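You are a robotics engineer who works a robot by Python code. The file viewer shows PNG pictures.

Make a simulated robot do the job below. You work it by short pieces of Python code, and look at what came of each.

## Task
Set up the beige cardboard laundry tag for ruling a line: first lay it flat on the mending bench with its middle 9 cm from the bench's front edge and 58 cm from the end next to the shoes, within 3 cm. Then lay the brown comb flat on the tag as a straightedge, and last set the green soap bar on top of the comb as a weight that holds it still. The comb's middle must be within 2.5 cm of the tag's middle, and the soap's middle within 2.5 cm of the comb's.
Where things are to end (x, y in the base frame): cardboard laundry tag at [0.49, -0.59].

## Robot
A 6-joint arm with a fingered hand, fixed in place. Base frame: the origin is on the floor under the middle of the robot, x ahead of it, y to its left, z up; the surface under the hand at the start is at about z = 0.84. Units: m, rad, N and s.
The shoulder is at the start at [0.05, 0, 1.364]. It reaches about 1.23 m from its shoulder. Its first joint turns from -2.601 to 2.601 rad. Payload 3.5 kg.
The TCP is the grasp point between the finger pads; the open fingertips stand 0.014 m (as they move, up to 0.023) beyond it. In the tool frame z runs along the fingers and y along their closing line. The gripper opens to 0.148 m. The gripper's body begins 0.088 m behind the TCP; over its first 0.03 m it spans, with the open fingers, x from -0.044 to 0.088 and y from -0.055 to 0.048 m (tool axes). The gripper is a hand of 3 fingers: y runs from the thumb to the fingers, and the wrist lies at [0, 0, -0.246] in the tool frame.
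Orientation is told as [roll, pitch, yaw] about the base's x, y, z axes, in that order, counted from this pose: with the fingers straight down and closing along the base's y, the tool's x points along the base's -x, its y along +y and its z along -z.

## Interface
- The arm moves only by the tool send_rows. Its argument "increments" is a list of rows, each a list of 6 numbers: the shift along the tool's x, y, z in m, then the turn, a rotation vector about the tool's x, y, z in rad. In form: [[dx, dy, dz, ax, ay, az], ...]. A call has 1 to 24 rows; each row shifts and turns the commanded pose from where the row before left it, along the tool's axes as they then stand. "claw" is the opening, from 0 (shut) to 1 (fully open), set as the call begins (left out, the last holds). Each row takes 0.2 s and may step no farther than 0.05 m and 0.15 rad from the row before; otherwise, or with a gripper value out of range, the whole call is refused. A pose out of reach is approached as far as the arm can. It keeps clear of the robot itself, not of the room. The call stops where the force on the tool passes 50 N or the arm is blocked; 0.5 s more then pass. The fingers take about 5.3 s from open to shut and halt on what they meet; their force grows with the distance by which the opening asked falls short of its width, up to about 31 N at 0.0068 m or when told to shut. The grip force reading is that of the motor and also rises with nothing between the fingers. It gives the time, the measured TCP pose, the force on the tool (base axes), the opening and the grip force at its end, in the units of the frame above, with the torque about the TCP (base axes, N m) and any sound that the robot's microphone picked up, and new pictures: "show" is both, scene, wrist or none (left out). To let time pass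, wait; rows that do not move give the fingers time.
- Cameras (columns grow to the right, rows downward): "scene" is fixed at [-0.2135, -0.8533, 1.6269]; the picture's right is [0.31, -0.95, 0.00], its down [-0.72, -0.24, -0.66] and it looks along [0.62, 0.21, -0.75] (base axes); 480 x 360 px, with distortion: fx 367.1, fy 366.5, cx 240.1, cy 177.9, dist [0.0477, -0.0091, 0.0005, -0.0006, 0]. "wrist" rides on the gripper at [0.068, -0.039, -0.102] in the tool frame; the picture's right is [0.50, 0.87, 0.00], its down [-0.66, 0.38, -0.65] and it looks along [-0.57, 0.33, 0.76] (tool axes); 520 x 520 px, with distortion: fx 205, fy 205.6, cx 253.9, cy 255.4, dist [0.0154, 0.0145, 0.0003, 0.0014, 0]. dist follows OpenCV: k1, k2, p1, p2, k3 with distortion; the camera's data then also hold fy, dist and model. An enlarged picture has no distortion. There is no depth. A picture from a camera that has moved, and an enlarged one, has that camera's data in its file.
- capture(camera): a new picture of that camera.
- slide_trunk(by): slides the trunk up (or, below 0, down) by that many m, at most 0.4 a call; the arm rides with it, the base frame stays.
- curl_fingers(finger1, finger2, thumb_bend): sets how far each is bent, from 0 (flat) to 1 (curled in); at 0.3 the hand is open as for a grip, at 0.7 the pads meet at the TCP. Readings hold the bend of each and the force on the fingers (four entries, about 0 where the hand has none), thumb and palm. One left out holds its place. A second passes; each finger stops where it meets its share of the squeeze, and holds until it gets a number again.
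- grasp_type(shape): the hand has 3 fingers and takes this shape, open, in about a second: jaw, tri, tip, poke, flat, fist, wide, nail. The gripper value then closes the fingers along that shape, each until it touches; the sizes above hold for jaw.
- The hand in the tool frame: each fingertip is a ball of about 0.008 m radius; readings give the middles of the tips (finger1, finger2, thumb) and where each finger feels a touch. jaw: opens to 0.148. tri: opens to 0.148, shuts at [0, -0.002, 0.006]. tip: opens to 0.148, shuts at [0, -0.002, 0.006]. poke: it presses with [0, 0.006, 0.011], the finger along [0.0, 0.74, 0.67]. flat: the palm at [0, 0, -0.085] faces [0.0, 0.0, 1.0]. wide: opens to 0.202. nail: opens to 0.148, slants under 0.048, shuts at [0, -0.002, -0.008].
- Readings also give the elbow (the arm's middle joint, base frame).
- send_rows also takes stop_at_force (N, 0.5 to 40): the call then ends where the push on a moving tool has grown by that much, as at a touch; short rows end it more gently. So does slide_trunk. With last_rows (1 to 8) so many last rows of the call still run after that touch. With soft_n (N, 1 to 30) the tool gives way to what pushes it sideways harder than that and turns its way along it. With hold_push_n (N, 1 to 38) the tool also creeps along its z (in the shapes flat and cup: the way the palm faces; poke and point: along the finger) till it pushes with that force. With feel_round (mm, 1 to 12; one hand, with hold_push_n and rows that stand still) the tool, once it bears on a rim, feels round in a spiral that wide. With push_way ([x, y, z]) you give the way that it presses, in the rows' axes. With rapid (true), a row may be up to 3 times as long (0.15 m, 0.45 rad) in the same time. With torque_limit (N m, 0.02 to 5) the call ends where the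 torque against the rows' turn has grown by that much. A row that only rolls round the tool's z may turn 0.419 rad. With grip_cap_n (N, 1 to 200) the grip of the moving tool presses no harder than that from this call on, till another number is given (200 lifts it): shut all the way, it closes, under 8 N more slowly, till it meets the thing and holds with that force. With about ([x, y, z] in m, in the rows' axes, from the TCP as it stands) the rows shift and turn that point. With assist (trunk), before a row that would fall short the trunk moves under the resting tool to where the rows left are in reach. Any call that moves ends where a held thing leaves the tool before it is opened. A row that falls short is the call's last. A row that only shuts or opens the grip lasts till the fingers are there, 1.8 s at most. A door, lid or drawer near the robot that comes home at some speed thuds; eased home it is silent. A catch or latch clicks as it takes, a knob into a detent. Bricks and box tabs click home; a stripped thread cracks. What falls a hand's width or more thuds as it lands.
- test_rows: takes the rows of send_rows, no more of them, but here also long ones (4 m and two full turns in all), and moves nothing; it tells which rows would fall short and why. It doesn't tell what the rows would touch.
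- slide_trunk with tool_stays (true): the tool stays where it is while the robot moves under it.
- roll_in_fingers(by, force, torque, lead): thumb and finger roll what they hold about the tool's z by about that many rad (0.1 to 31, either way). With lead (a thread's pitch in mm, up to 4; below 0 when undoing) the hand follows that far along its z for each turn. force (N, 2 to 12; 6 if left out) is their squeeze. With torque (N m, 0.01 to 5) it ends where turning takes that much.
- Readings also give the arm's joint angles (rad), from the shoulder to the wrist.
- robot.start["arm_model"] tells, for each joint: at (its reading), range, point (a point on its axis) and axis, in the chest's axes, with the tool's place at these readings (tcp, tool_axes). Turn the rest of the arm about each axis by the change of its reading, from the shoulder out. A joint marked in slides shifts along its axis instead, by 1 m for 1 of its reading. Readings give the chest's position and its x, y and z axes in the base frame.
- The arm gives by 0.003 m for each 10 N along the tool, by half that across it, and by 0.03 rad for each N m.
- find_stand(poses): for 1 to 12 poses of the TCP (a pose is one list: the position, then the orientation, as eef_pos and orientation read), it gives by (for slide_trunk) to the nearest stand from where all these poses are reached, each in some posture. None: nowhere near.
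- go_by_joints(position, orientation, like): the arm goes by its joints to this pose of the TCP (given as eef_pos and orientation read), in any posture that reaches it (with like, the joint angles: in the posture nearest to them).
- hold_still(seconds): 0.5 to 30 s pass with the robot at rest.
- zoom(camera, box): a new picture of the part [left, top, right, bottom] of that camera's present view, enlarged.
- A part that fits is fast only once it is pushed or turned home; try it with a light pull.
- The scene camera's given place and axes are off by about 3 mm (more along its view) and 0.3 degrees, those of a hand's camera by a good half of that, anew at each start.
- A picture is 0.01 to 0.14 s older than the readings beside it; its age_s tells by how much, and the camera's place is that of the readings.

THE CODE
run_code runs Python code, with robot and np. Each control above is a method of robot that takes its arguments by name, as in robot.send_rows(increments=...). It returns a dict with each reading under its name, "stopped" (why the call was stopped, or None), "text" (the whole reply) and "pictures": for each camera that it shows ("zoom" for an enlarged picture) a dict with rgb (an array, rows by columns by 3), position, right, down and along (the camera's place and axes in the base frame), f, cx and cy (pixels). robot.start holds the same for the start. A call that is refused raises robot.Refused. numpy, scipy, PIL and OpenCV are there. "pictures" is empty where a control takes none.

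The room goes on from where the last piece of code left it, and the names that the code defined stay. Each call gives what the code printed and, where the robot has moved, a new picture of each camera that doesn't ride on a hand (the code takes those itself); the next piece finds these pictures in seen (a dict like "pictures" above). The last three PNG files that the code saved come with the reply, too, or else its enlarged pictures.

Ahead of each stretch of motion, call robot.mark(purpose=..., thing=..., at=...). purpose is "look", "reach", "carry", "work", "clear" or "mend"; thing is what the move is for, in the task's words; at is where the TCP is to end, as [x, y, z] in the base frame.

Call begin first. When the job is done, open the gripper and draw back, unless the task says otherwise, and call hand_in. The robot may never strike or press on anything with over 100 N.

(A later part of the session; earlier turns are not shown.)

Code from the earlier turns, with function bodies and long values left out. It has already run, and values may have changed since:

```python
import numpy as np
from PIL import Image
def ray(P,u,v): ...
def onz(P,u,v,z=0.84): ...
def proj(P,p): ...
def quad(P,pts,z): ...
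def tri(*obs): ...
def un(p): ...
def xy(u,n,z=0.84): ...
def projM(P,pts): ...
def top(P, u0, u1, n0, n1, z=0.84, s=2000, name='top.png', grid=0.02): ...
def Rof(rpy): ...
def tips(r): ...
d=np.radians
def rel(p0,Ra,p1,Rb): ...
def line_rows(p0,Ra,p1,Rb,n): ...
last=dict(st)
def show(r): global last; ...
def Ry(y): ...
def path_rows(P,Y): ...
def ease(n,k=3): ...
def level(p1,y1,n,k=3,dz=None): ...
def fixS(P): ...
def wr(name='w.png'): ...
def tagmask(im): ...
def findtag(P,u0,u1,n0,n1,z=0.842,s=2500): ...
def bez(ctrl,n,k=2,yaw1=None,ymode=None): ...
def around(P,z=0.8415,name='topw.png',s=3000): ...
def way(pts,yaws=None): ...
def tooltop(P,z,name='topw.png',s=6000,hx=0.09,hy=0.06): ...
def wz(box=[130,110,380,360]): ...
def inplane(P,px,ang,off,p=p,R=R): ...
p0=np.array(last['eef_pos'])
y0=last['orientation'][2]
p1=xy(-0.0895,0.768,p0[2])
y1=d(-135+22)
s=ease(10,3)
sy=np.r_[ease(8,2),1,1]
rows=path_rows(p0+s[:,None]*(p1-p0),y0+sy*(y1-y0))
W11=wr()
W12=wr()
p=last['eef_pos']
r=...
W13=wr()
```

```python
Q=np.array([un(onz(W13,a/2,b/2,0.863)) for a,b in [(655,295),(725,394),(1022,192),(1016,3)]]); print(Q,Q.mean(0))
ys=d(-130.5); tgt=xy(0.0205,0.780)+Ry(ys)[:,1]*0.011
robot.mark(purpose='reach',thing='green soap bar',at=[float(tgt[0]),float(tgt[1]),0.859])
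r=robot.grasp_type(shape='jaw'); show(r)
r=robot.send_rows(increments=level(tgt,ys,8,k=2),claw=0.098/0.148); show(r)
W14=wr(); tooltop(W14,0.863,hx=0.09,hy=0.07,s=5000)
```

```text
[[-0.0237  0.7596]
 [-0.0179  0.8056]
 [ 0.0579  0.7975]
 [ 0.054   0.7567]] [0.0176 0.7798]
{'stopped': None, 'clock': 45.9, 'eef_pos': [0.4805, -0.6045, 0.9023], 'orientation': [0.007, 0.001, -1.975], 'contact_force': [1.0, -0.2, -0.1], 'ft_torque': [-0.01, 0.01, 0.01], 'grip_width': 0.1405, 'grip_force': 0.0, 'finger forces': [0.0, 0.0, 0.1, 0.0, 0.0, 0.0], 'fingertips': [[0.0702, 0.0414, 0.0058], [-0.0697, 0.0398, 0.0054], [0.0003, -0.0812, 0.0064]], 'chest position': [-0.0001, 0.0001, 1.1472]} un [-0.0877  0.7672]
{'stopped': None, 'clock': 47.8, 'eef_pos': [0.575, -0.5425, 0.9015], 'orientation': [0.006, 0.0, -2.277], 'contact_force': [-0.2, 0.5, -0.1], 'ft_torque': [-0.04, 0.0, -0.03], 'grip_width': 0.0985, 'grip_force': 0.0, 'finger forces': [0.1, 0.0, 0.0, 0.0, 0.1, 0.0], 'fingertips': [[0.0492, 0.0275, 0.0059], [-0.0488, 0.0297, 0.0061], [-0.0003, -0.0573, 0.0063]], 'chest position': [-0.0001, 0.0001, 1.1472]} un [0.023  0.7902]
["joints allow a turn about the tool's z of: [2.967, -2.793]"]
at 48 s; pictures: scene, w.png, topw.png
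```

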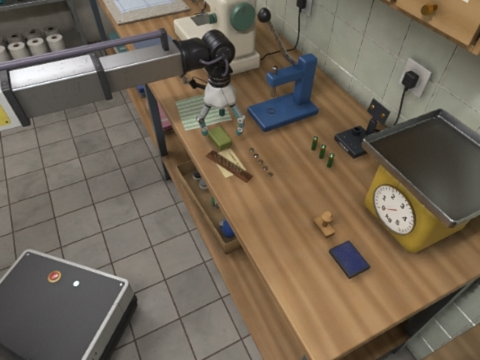

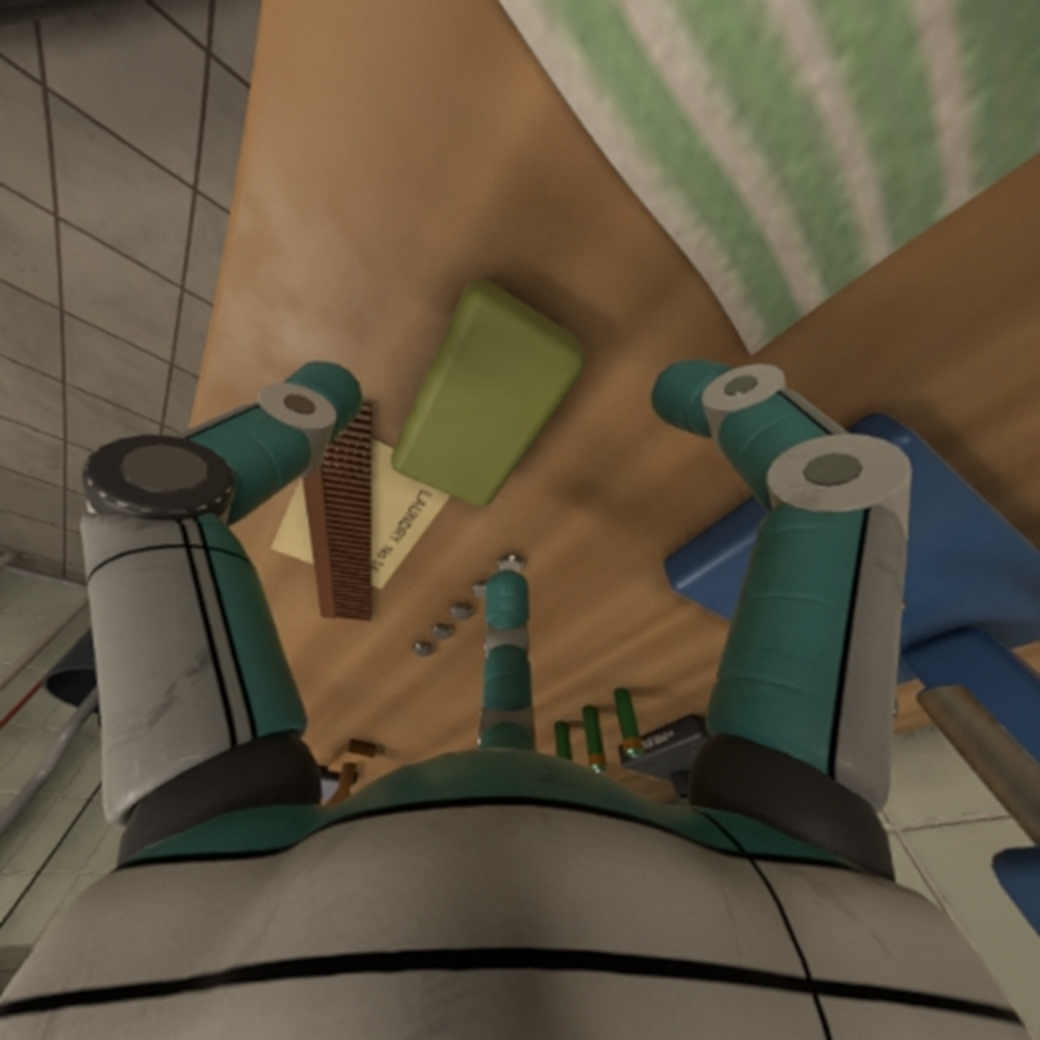

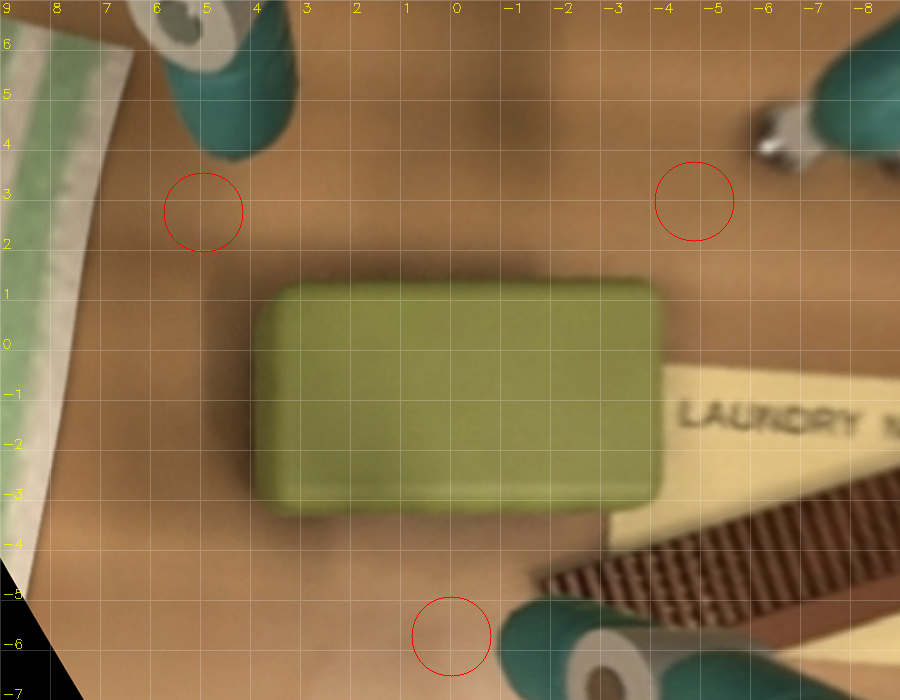

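```python
r=robot.send_rows(increments=[[-0.003,0.002,0,0,0,0]],claw=0.09/0.148); show(r)
r=robot.slide_trunk(by=0.8585-last['eef_pos'][2]); show(r)
if max(r['finger forces'])<1:
    r=robot.send_rows(increments=[[0]*6],claw=0,grip_cap_n=8); show(r)
W15=wr(); tooltop(W15,0.863,hx=0.09,hy=0.07,s=5000)
```

```text
{'stopped': None, 'clock': 48.5, 'eef_pos': [0.5731, -0.5467, 0.9018], 'orientation': [0.006, 0.0, -2.275], 'contact_force': [0.7, -0.1, -0.6], 'ft_torque': [0.02, 0.0, -0.01], 'grip_width': 0.0921, 'grip_force': 2.4, 'finger forces': [0.1, 0.0, 0.0, 0.0, 0.1, 0.0], 'fingertips': [[0.0459, 0.0267, 0.0065], [-0.045, 0.0258, 0.0053], [-0.0003, -0.0521, 0.006]], 'chest position': [-0.0001, 0.0002, 1.1472]} un [0.0187 0.7918]
["joints allow a turn about the tool's z of: [2.967, -2.793]"]
{'stopped': None, 'clock': 49.6, 'eef_pos': [0.5743, -0.5461, 0.8581], 'orientation': [0.006, 0.0, -2.275], 'contact_force': [0.1, 0.1, -0.3], 'ft_torque': [-0.04, 0.02, -0.02], 'grip_width': 0.0906, 'grip_force': 0.0, 'finger forces': [0.0, 0.0, 0.0, 0.1, 0.0, 0.0], 'fingertips': [[0.0459, 0.0267, 0.0065], [-0.0458, 0.0255, 0.0055], [-0.0003, -0.0521, 0.006]], 'chest position': [-0.0011, 0.0006, 1.1039]} un [0.0199 0.7922]
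{'stopped': None, 'clock': 51.7, 'eef_pos': [0.5744, -0.5462, 0.858], 'orientation': [0.006, 0.0, -2.275], 'contact_force': [0.0, -0.6, 0.2], 'ft_torque': [0.01, 0.0, 0.0], 'grip_width': 0.0603, 'grip_force': 8.1, 'finger forces': [4.2, 4.8, 0.0, 0.0, 8.9, 0.1], 'fingertips': [[0.028, 0.0185, 0.0053], [-0.0271, 0.0177, 0.0049], [-0.0003, -0.0404, 0.0061]], 'chest position': [-0.0011, 0.0005, 1.1039]} un [0.0199 0.7924]
['mean force: [0.08, 0.26, -0.09]', 'touch: [[0.0277, 0.0126, 0.0046], [-0.0264, 0.0123, 0.005], [0.0004, -0.035, 0.0057]]', "joints allow a turn about the tool's z of: [2.967, -2.793]"]
at 52 s; pictures: scene, w.png, topw.png
```

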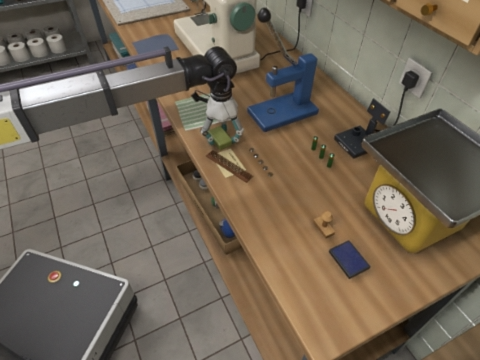

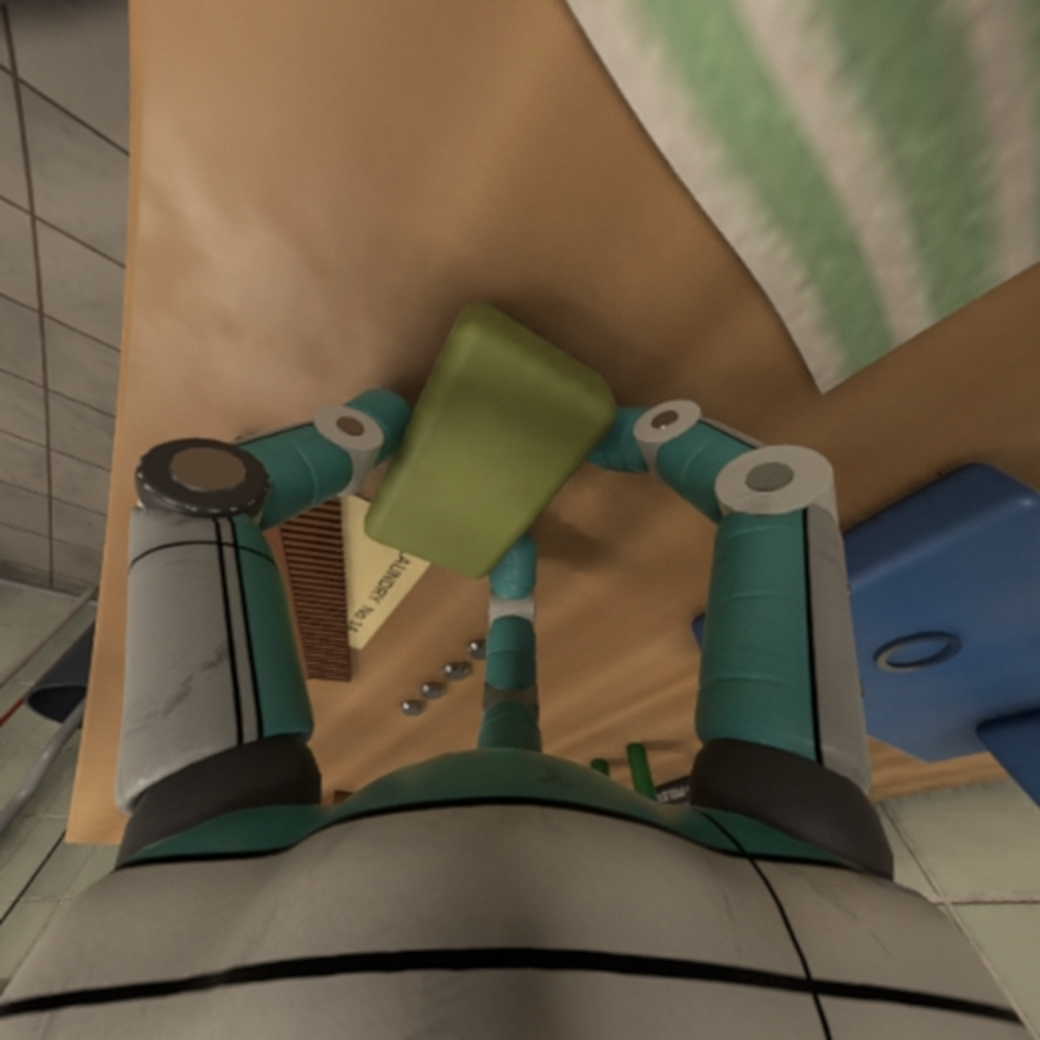

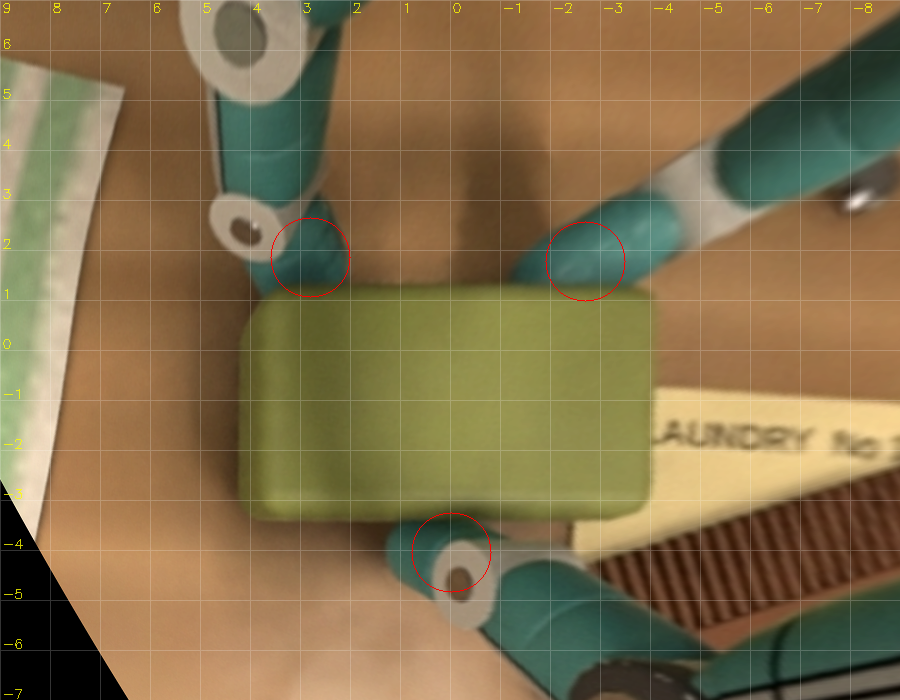

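```python
yk=d(-135+21.5); tgt=xy(-0.092,0.760)+Ry(yk)[:,0]*0.004+Ry(yk)[:,1]*0.011
robot.mark(purpose='carry',thing='green soap bar',at=[float(tgt[0]),float(tgt[1]),0.864])
r=robot.slide_trunk(by=0.022); show(r)
if r['stopped'] is None and r['finger forces'][4]>4:
    r=robot.send_rows(increments=level(tgt,yk,8,k=3)); show(r)
W16=wr(); tooltop(W16,0.845,hx=0.1,hy=0.07,s=5000)
```

```text
{'stopped': None, 'clock': 52.7, 'eef_pos': [0.5744, -0.5472, 0.8809], 'orientation': [0.006, 0.0, -2.275], 'contact_force': [-0.7, -0.7, -1.5], 'ft_torque': [0.01, 0.03, -0.02], 'grip_width': 0.06, 'grip_force': 8.1, 'finger forces': [4.9, 5.4, 0.0, 0.1, 10.1, 0.0], 'fingertips': [[0.0288, 0.0169, 0.0047], [-0.0269, 0.0166, 0.005], [0.0004, -0.0422, 0.0065]], 'chest position': [0.0004, -0.0005, 1.1257]} un [0.0192 0.7931]
['touch: [[0.0293, 0.0113, 0.0048], [-0.0275, 0.011, 0.0045], [-0.0002, -0.0365, 0.0056]]']
{'stopped': None, 'clock': 54.9, 'eef_pos': [0.483, -0.6029, 0.8797], 'orientation': [0.009, 0.002, -1.983], 'contact_force': [-1.4, 0.8, -1.4], 'ft_torque': [-0.01, -0.01, -0.01], 'grip_width': 0.0586, 'grip_force': 7.5, 'finger forces': [4.3, 6.2, 0.0, 0.0, 10.6, 0.1], 'fingertips': [[0.0262, 0.0164, 0.005], [-0.0264, 0.0172, 0.0047], [0.0004, -0.0422, 0.0065]], 'chest position': [0.0003, -0.0005, 1.1257]} un [-0.0848  0.7678]
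['touch: [[0.0256, 0.0116, 0.0049], [-0.026, 0.0117, 0.0045], [0.0002, -0.0373, 0.006]]', "joints allow a turn about the tool's z of: [3.491, -2.443]"]
at 55 s; pictures: scene, w.png, topw.png
```

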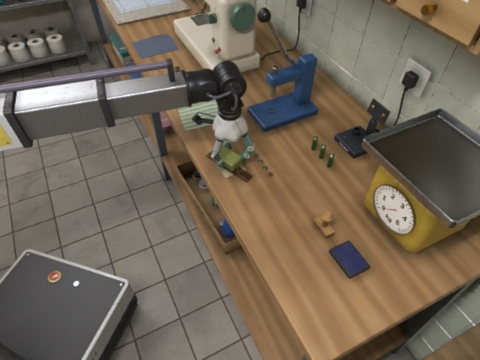

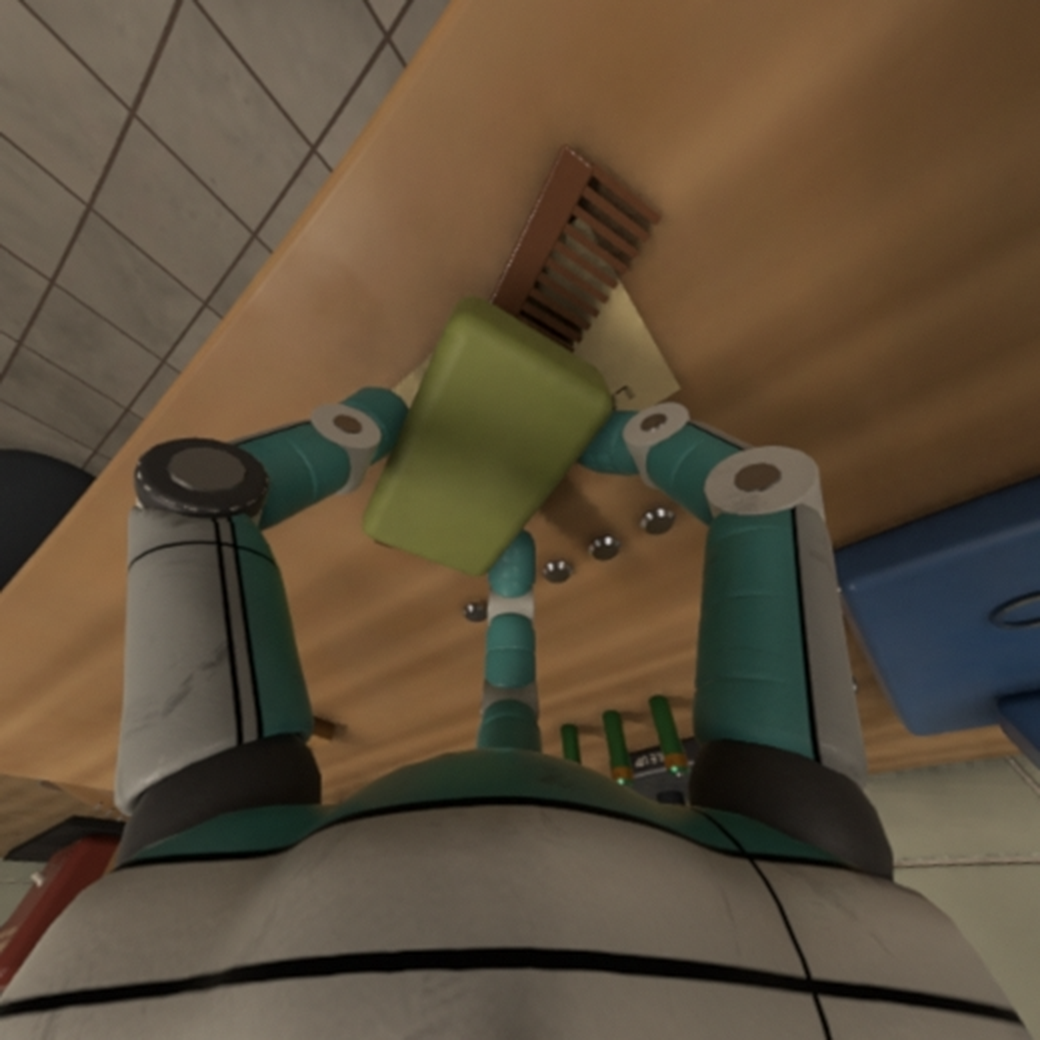

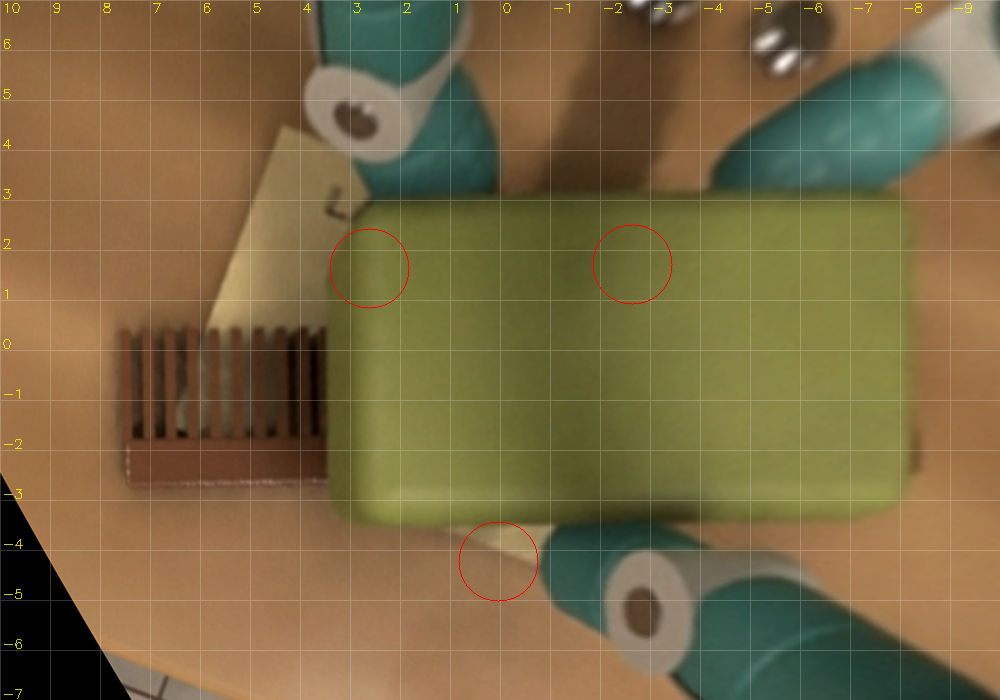

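```python
r=robot.slide_trunk(by=-0.021,stop_at_force=2.5); show(r)
p=last['eef_pos']
if p[2]<0.867:
    robot.mark(purpose='clear',thing='green soap bar',at=[p[0],p[1],1.03])
    r=robot.send_rows(increments=[[0]*6],claw=0.10/0.148); show(r)
W17=wr(); tooltop(W17,0.845,hx=0.1,hy=0.07,s=5000)
```

```text
{'stopped': 'the force on the tool changed by as much as was asked; the commanded pose is now the measured one', 'clock': 56.8, 'eef_pos': [0.4838, -0.6035, 0.8627], 'orientation': [0.008, 0.002, -1.983], 'contact_force': [0.8, -0.1, 1.3], 'ft_torque': [0.07, 0.01, 0.01], 'grip_width': 0.0598, 'grip_force': 7.9, 'finger forces': [4.8, 6.2, 0.0, 0.1, 11.0, 0.2], 'fingertips': [[0.0262, 0.0157, 0.0051], [-0.0264, 0.0172, 0.0047], [0.0004, -0.0422, 0.0065]], 'chest position': [-0.0002, 0.0004, 1.1087]} un [-0.0846  0.7688]
['touch: [[0.026, 0.0104, 0.0048], [-0.0253, 0.0104, 0.0047], [0.0001, -0.0372, 0.006]]']
{'stopped': None, 'clock': 58.6, 'eef_pos': [0.4838, -0.6037, 0.8626], 'orientation': [0.009, 0.002, -1.984], 'contact_force': [-0.2, -0.1, 0.5], 'ft_torque': [0.03, 0.03, -0.01], 'grip_width': 0.1, 'grip_force': 0.0, 'finger forces': [0.1, 0.1, 0.0, 0.0, 0.0, 0.0], 'fingertips': [[0.0498, 0.0292, 0.0062], [-0.0492, 0.0289, 0.0061], [-0.0001, -0.0586, 0.0058]], 'chest position': [-0.0001, 0.0002, 1.1087]} un [-0.0848  0.769 ]
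['mean force: [-0.21, -0.16, 0.64]', "joints allow a turn about the tool's z of: [3.491, -2.443]"]
at 59 s; pictures: scene, w.png, topw.png
```

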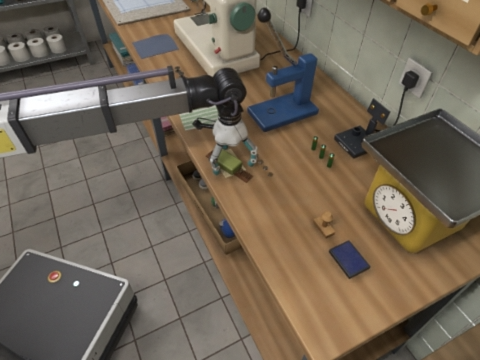

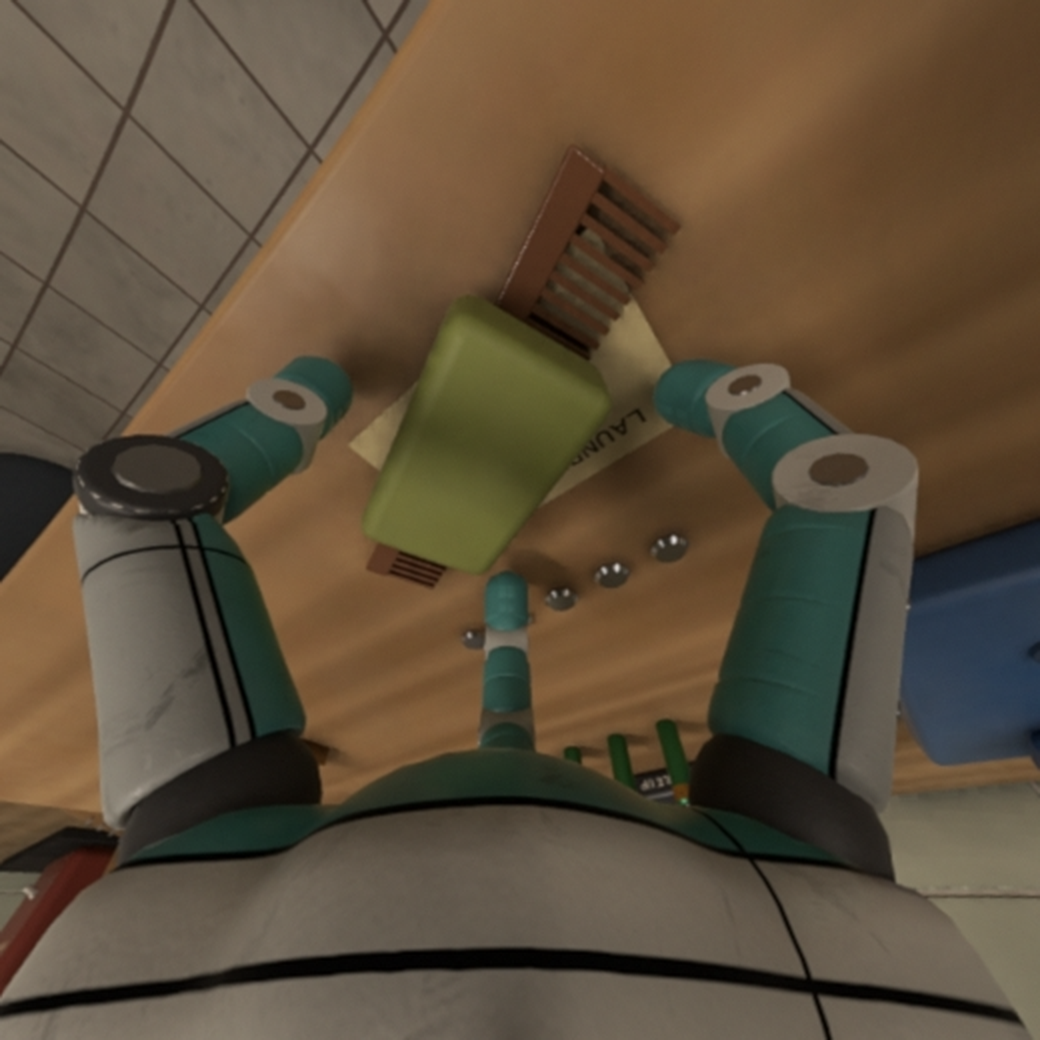

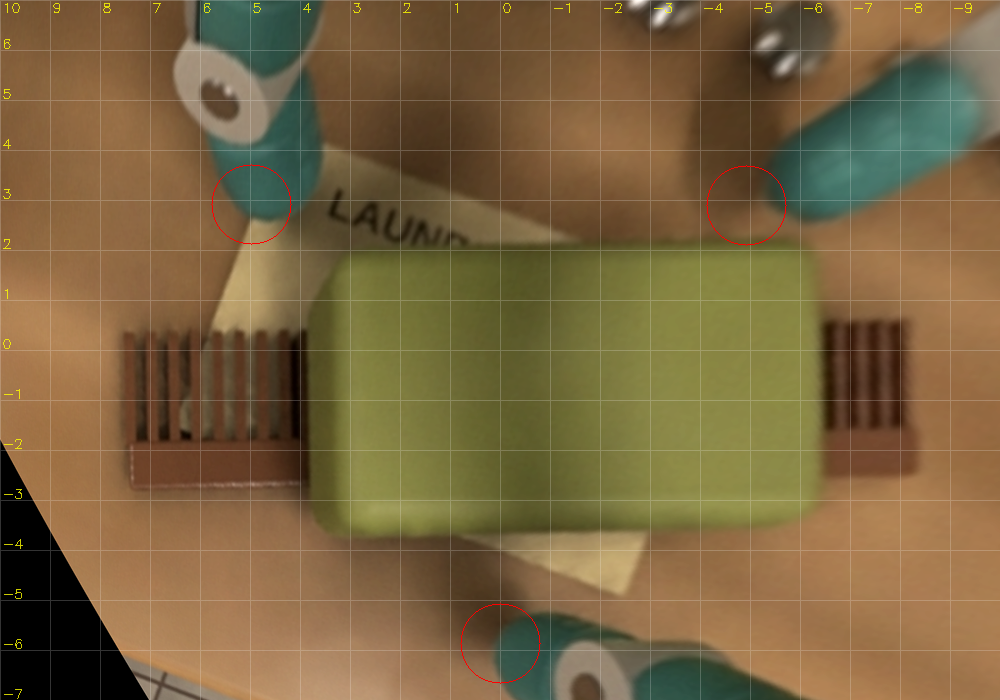

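```python
r=robot.slide_trunk(by=0.17); show(r)
W18=wr()
Zw=robot.zoom(camera='wrist',box=[160,40,340,220])['pictures']['zoom']
top(Zw,-0.2,0.04,0.66,0.88,z=0.843,s=4000,name='topw.png')
Zs=fixS(robot.zoom(camera='scene',box=[190,132,270,192])['pictures']['zoom']); Image.fromarray(Zs['rgb']).resize((960,716),Image.LANCZOS).save('zs.png')
```

```text
{'stopped': None, 'clock': 60.9, 'eef_pos': [0.484, -0.6034, 1.0341], 'orientation': [0.009, 0.002, -1.984], 'contact_force': [0.4, -0.5, 0.1], 'ft_torque': [-0.04, 0.01, -0.01], 'grip_width': 0.1002, 'grip_force': 0.1, 'finger forces': [0.1, 0.0, 0.1, 0.0, 0.0, 0.0], 'fingertips': [[0.0498, 0.0292, 0.0062], [-0.0492, 0.0289, 0.0061], [0.0001, -0.0577, 0.0062]], 'chest position': [0.0, -0.0003, 1.2792]} un [-0.0844  0.7689]
at 61 s; pictures: scene, w.png, topw.png, zs.png
```

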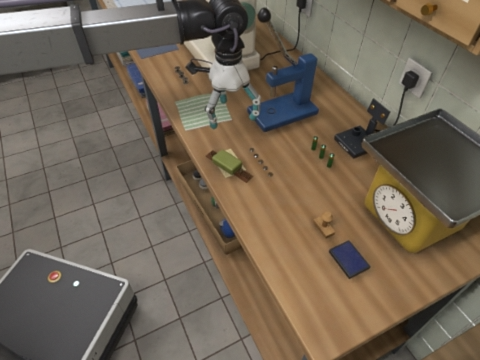

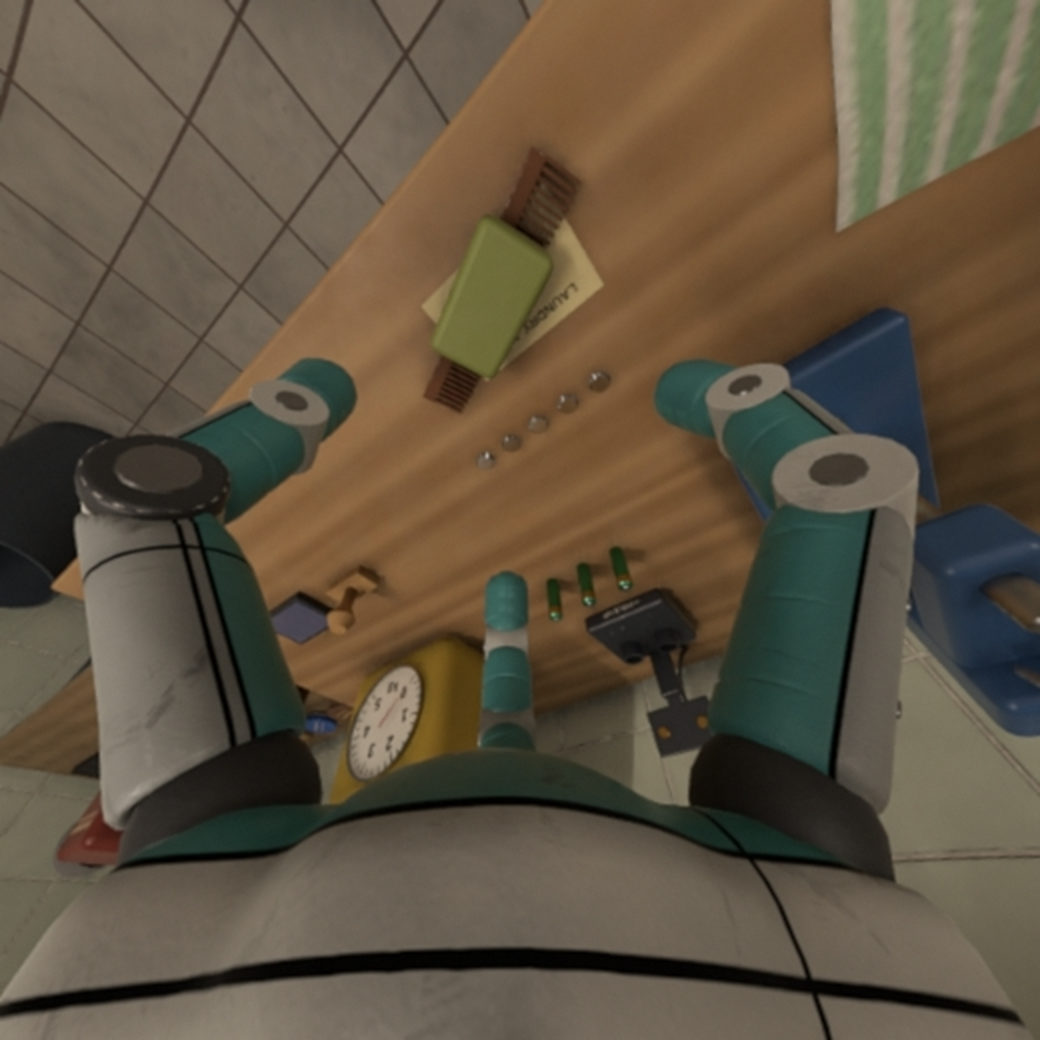

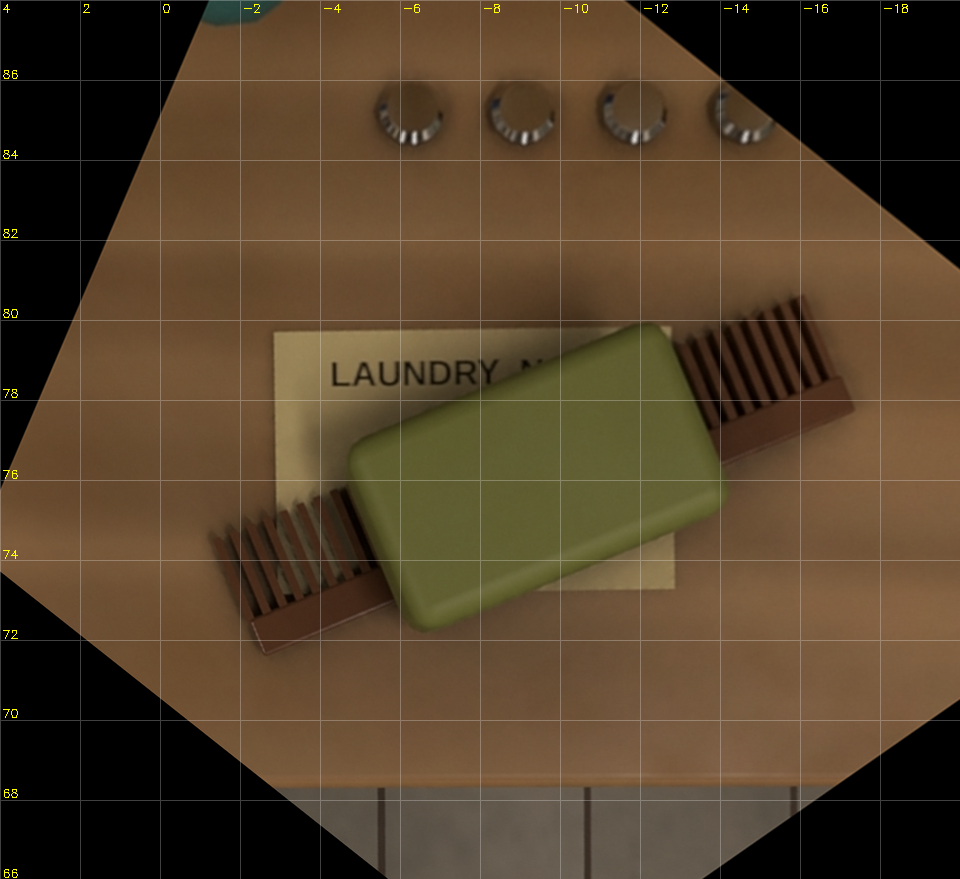

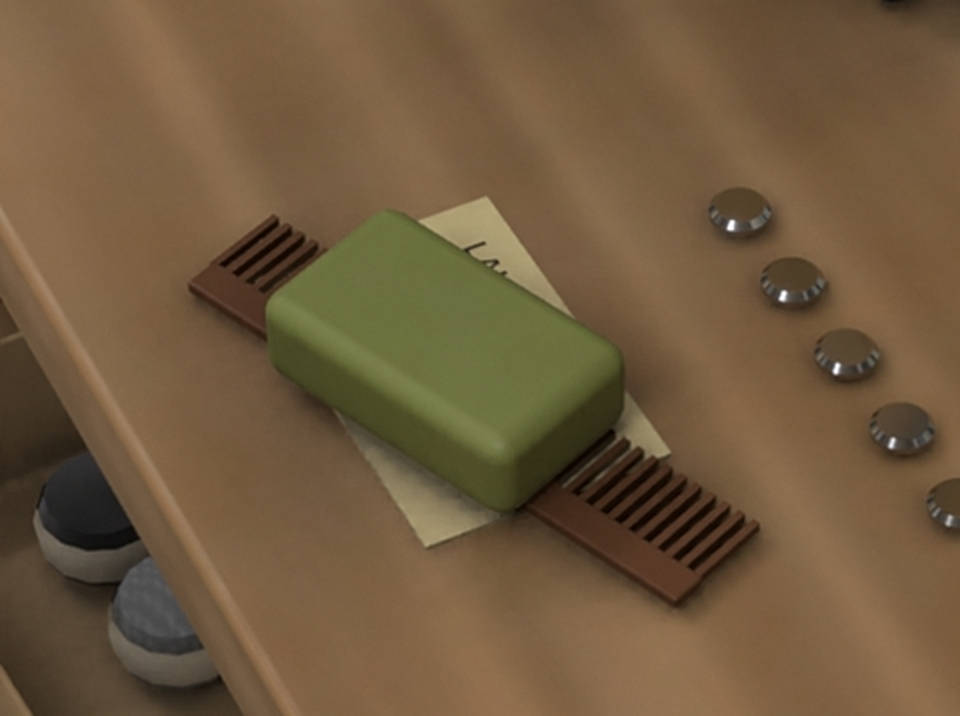

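Request:
hand_in()

```text
Handed in.
```

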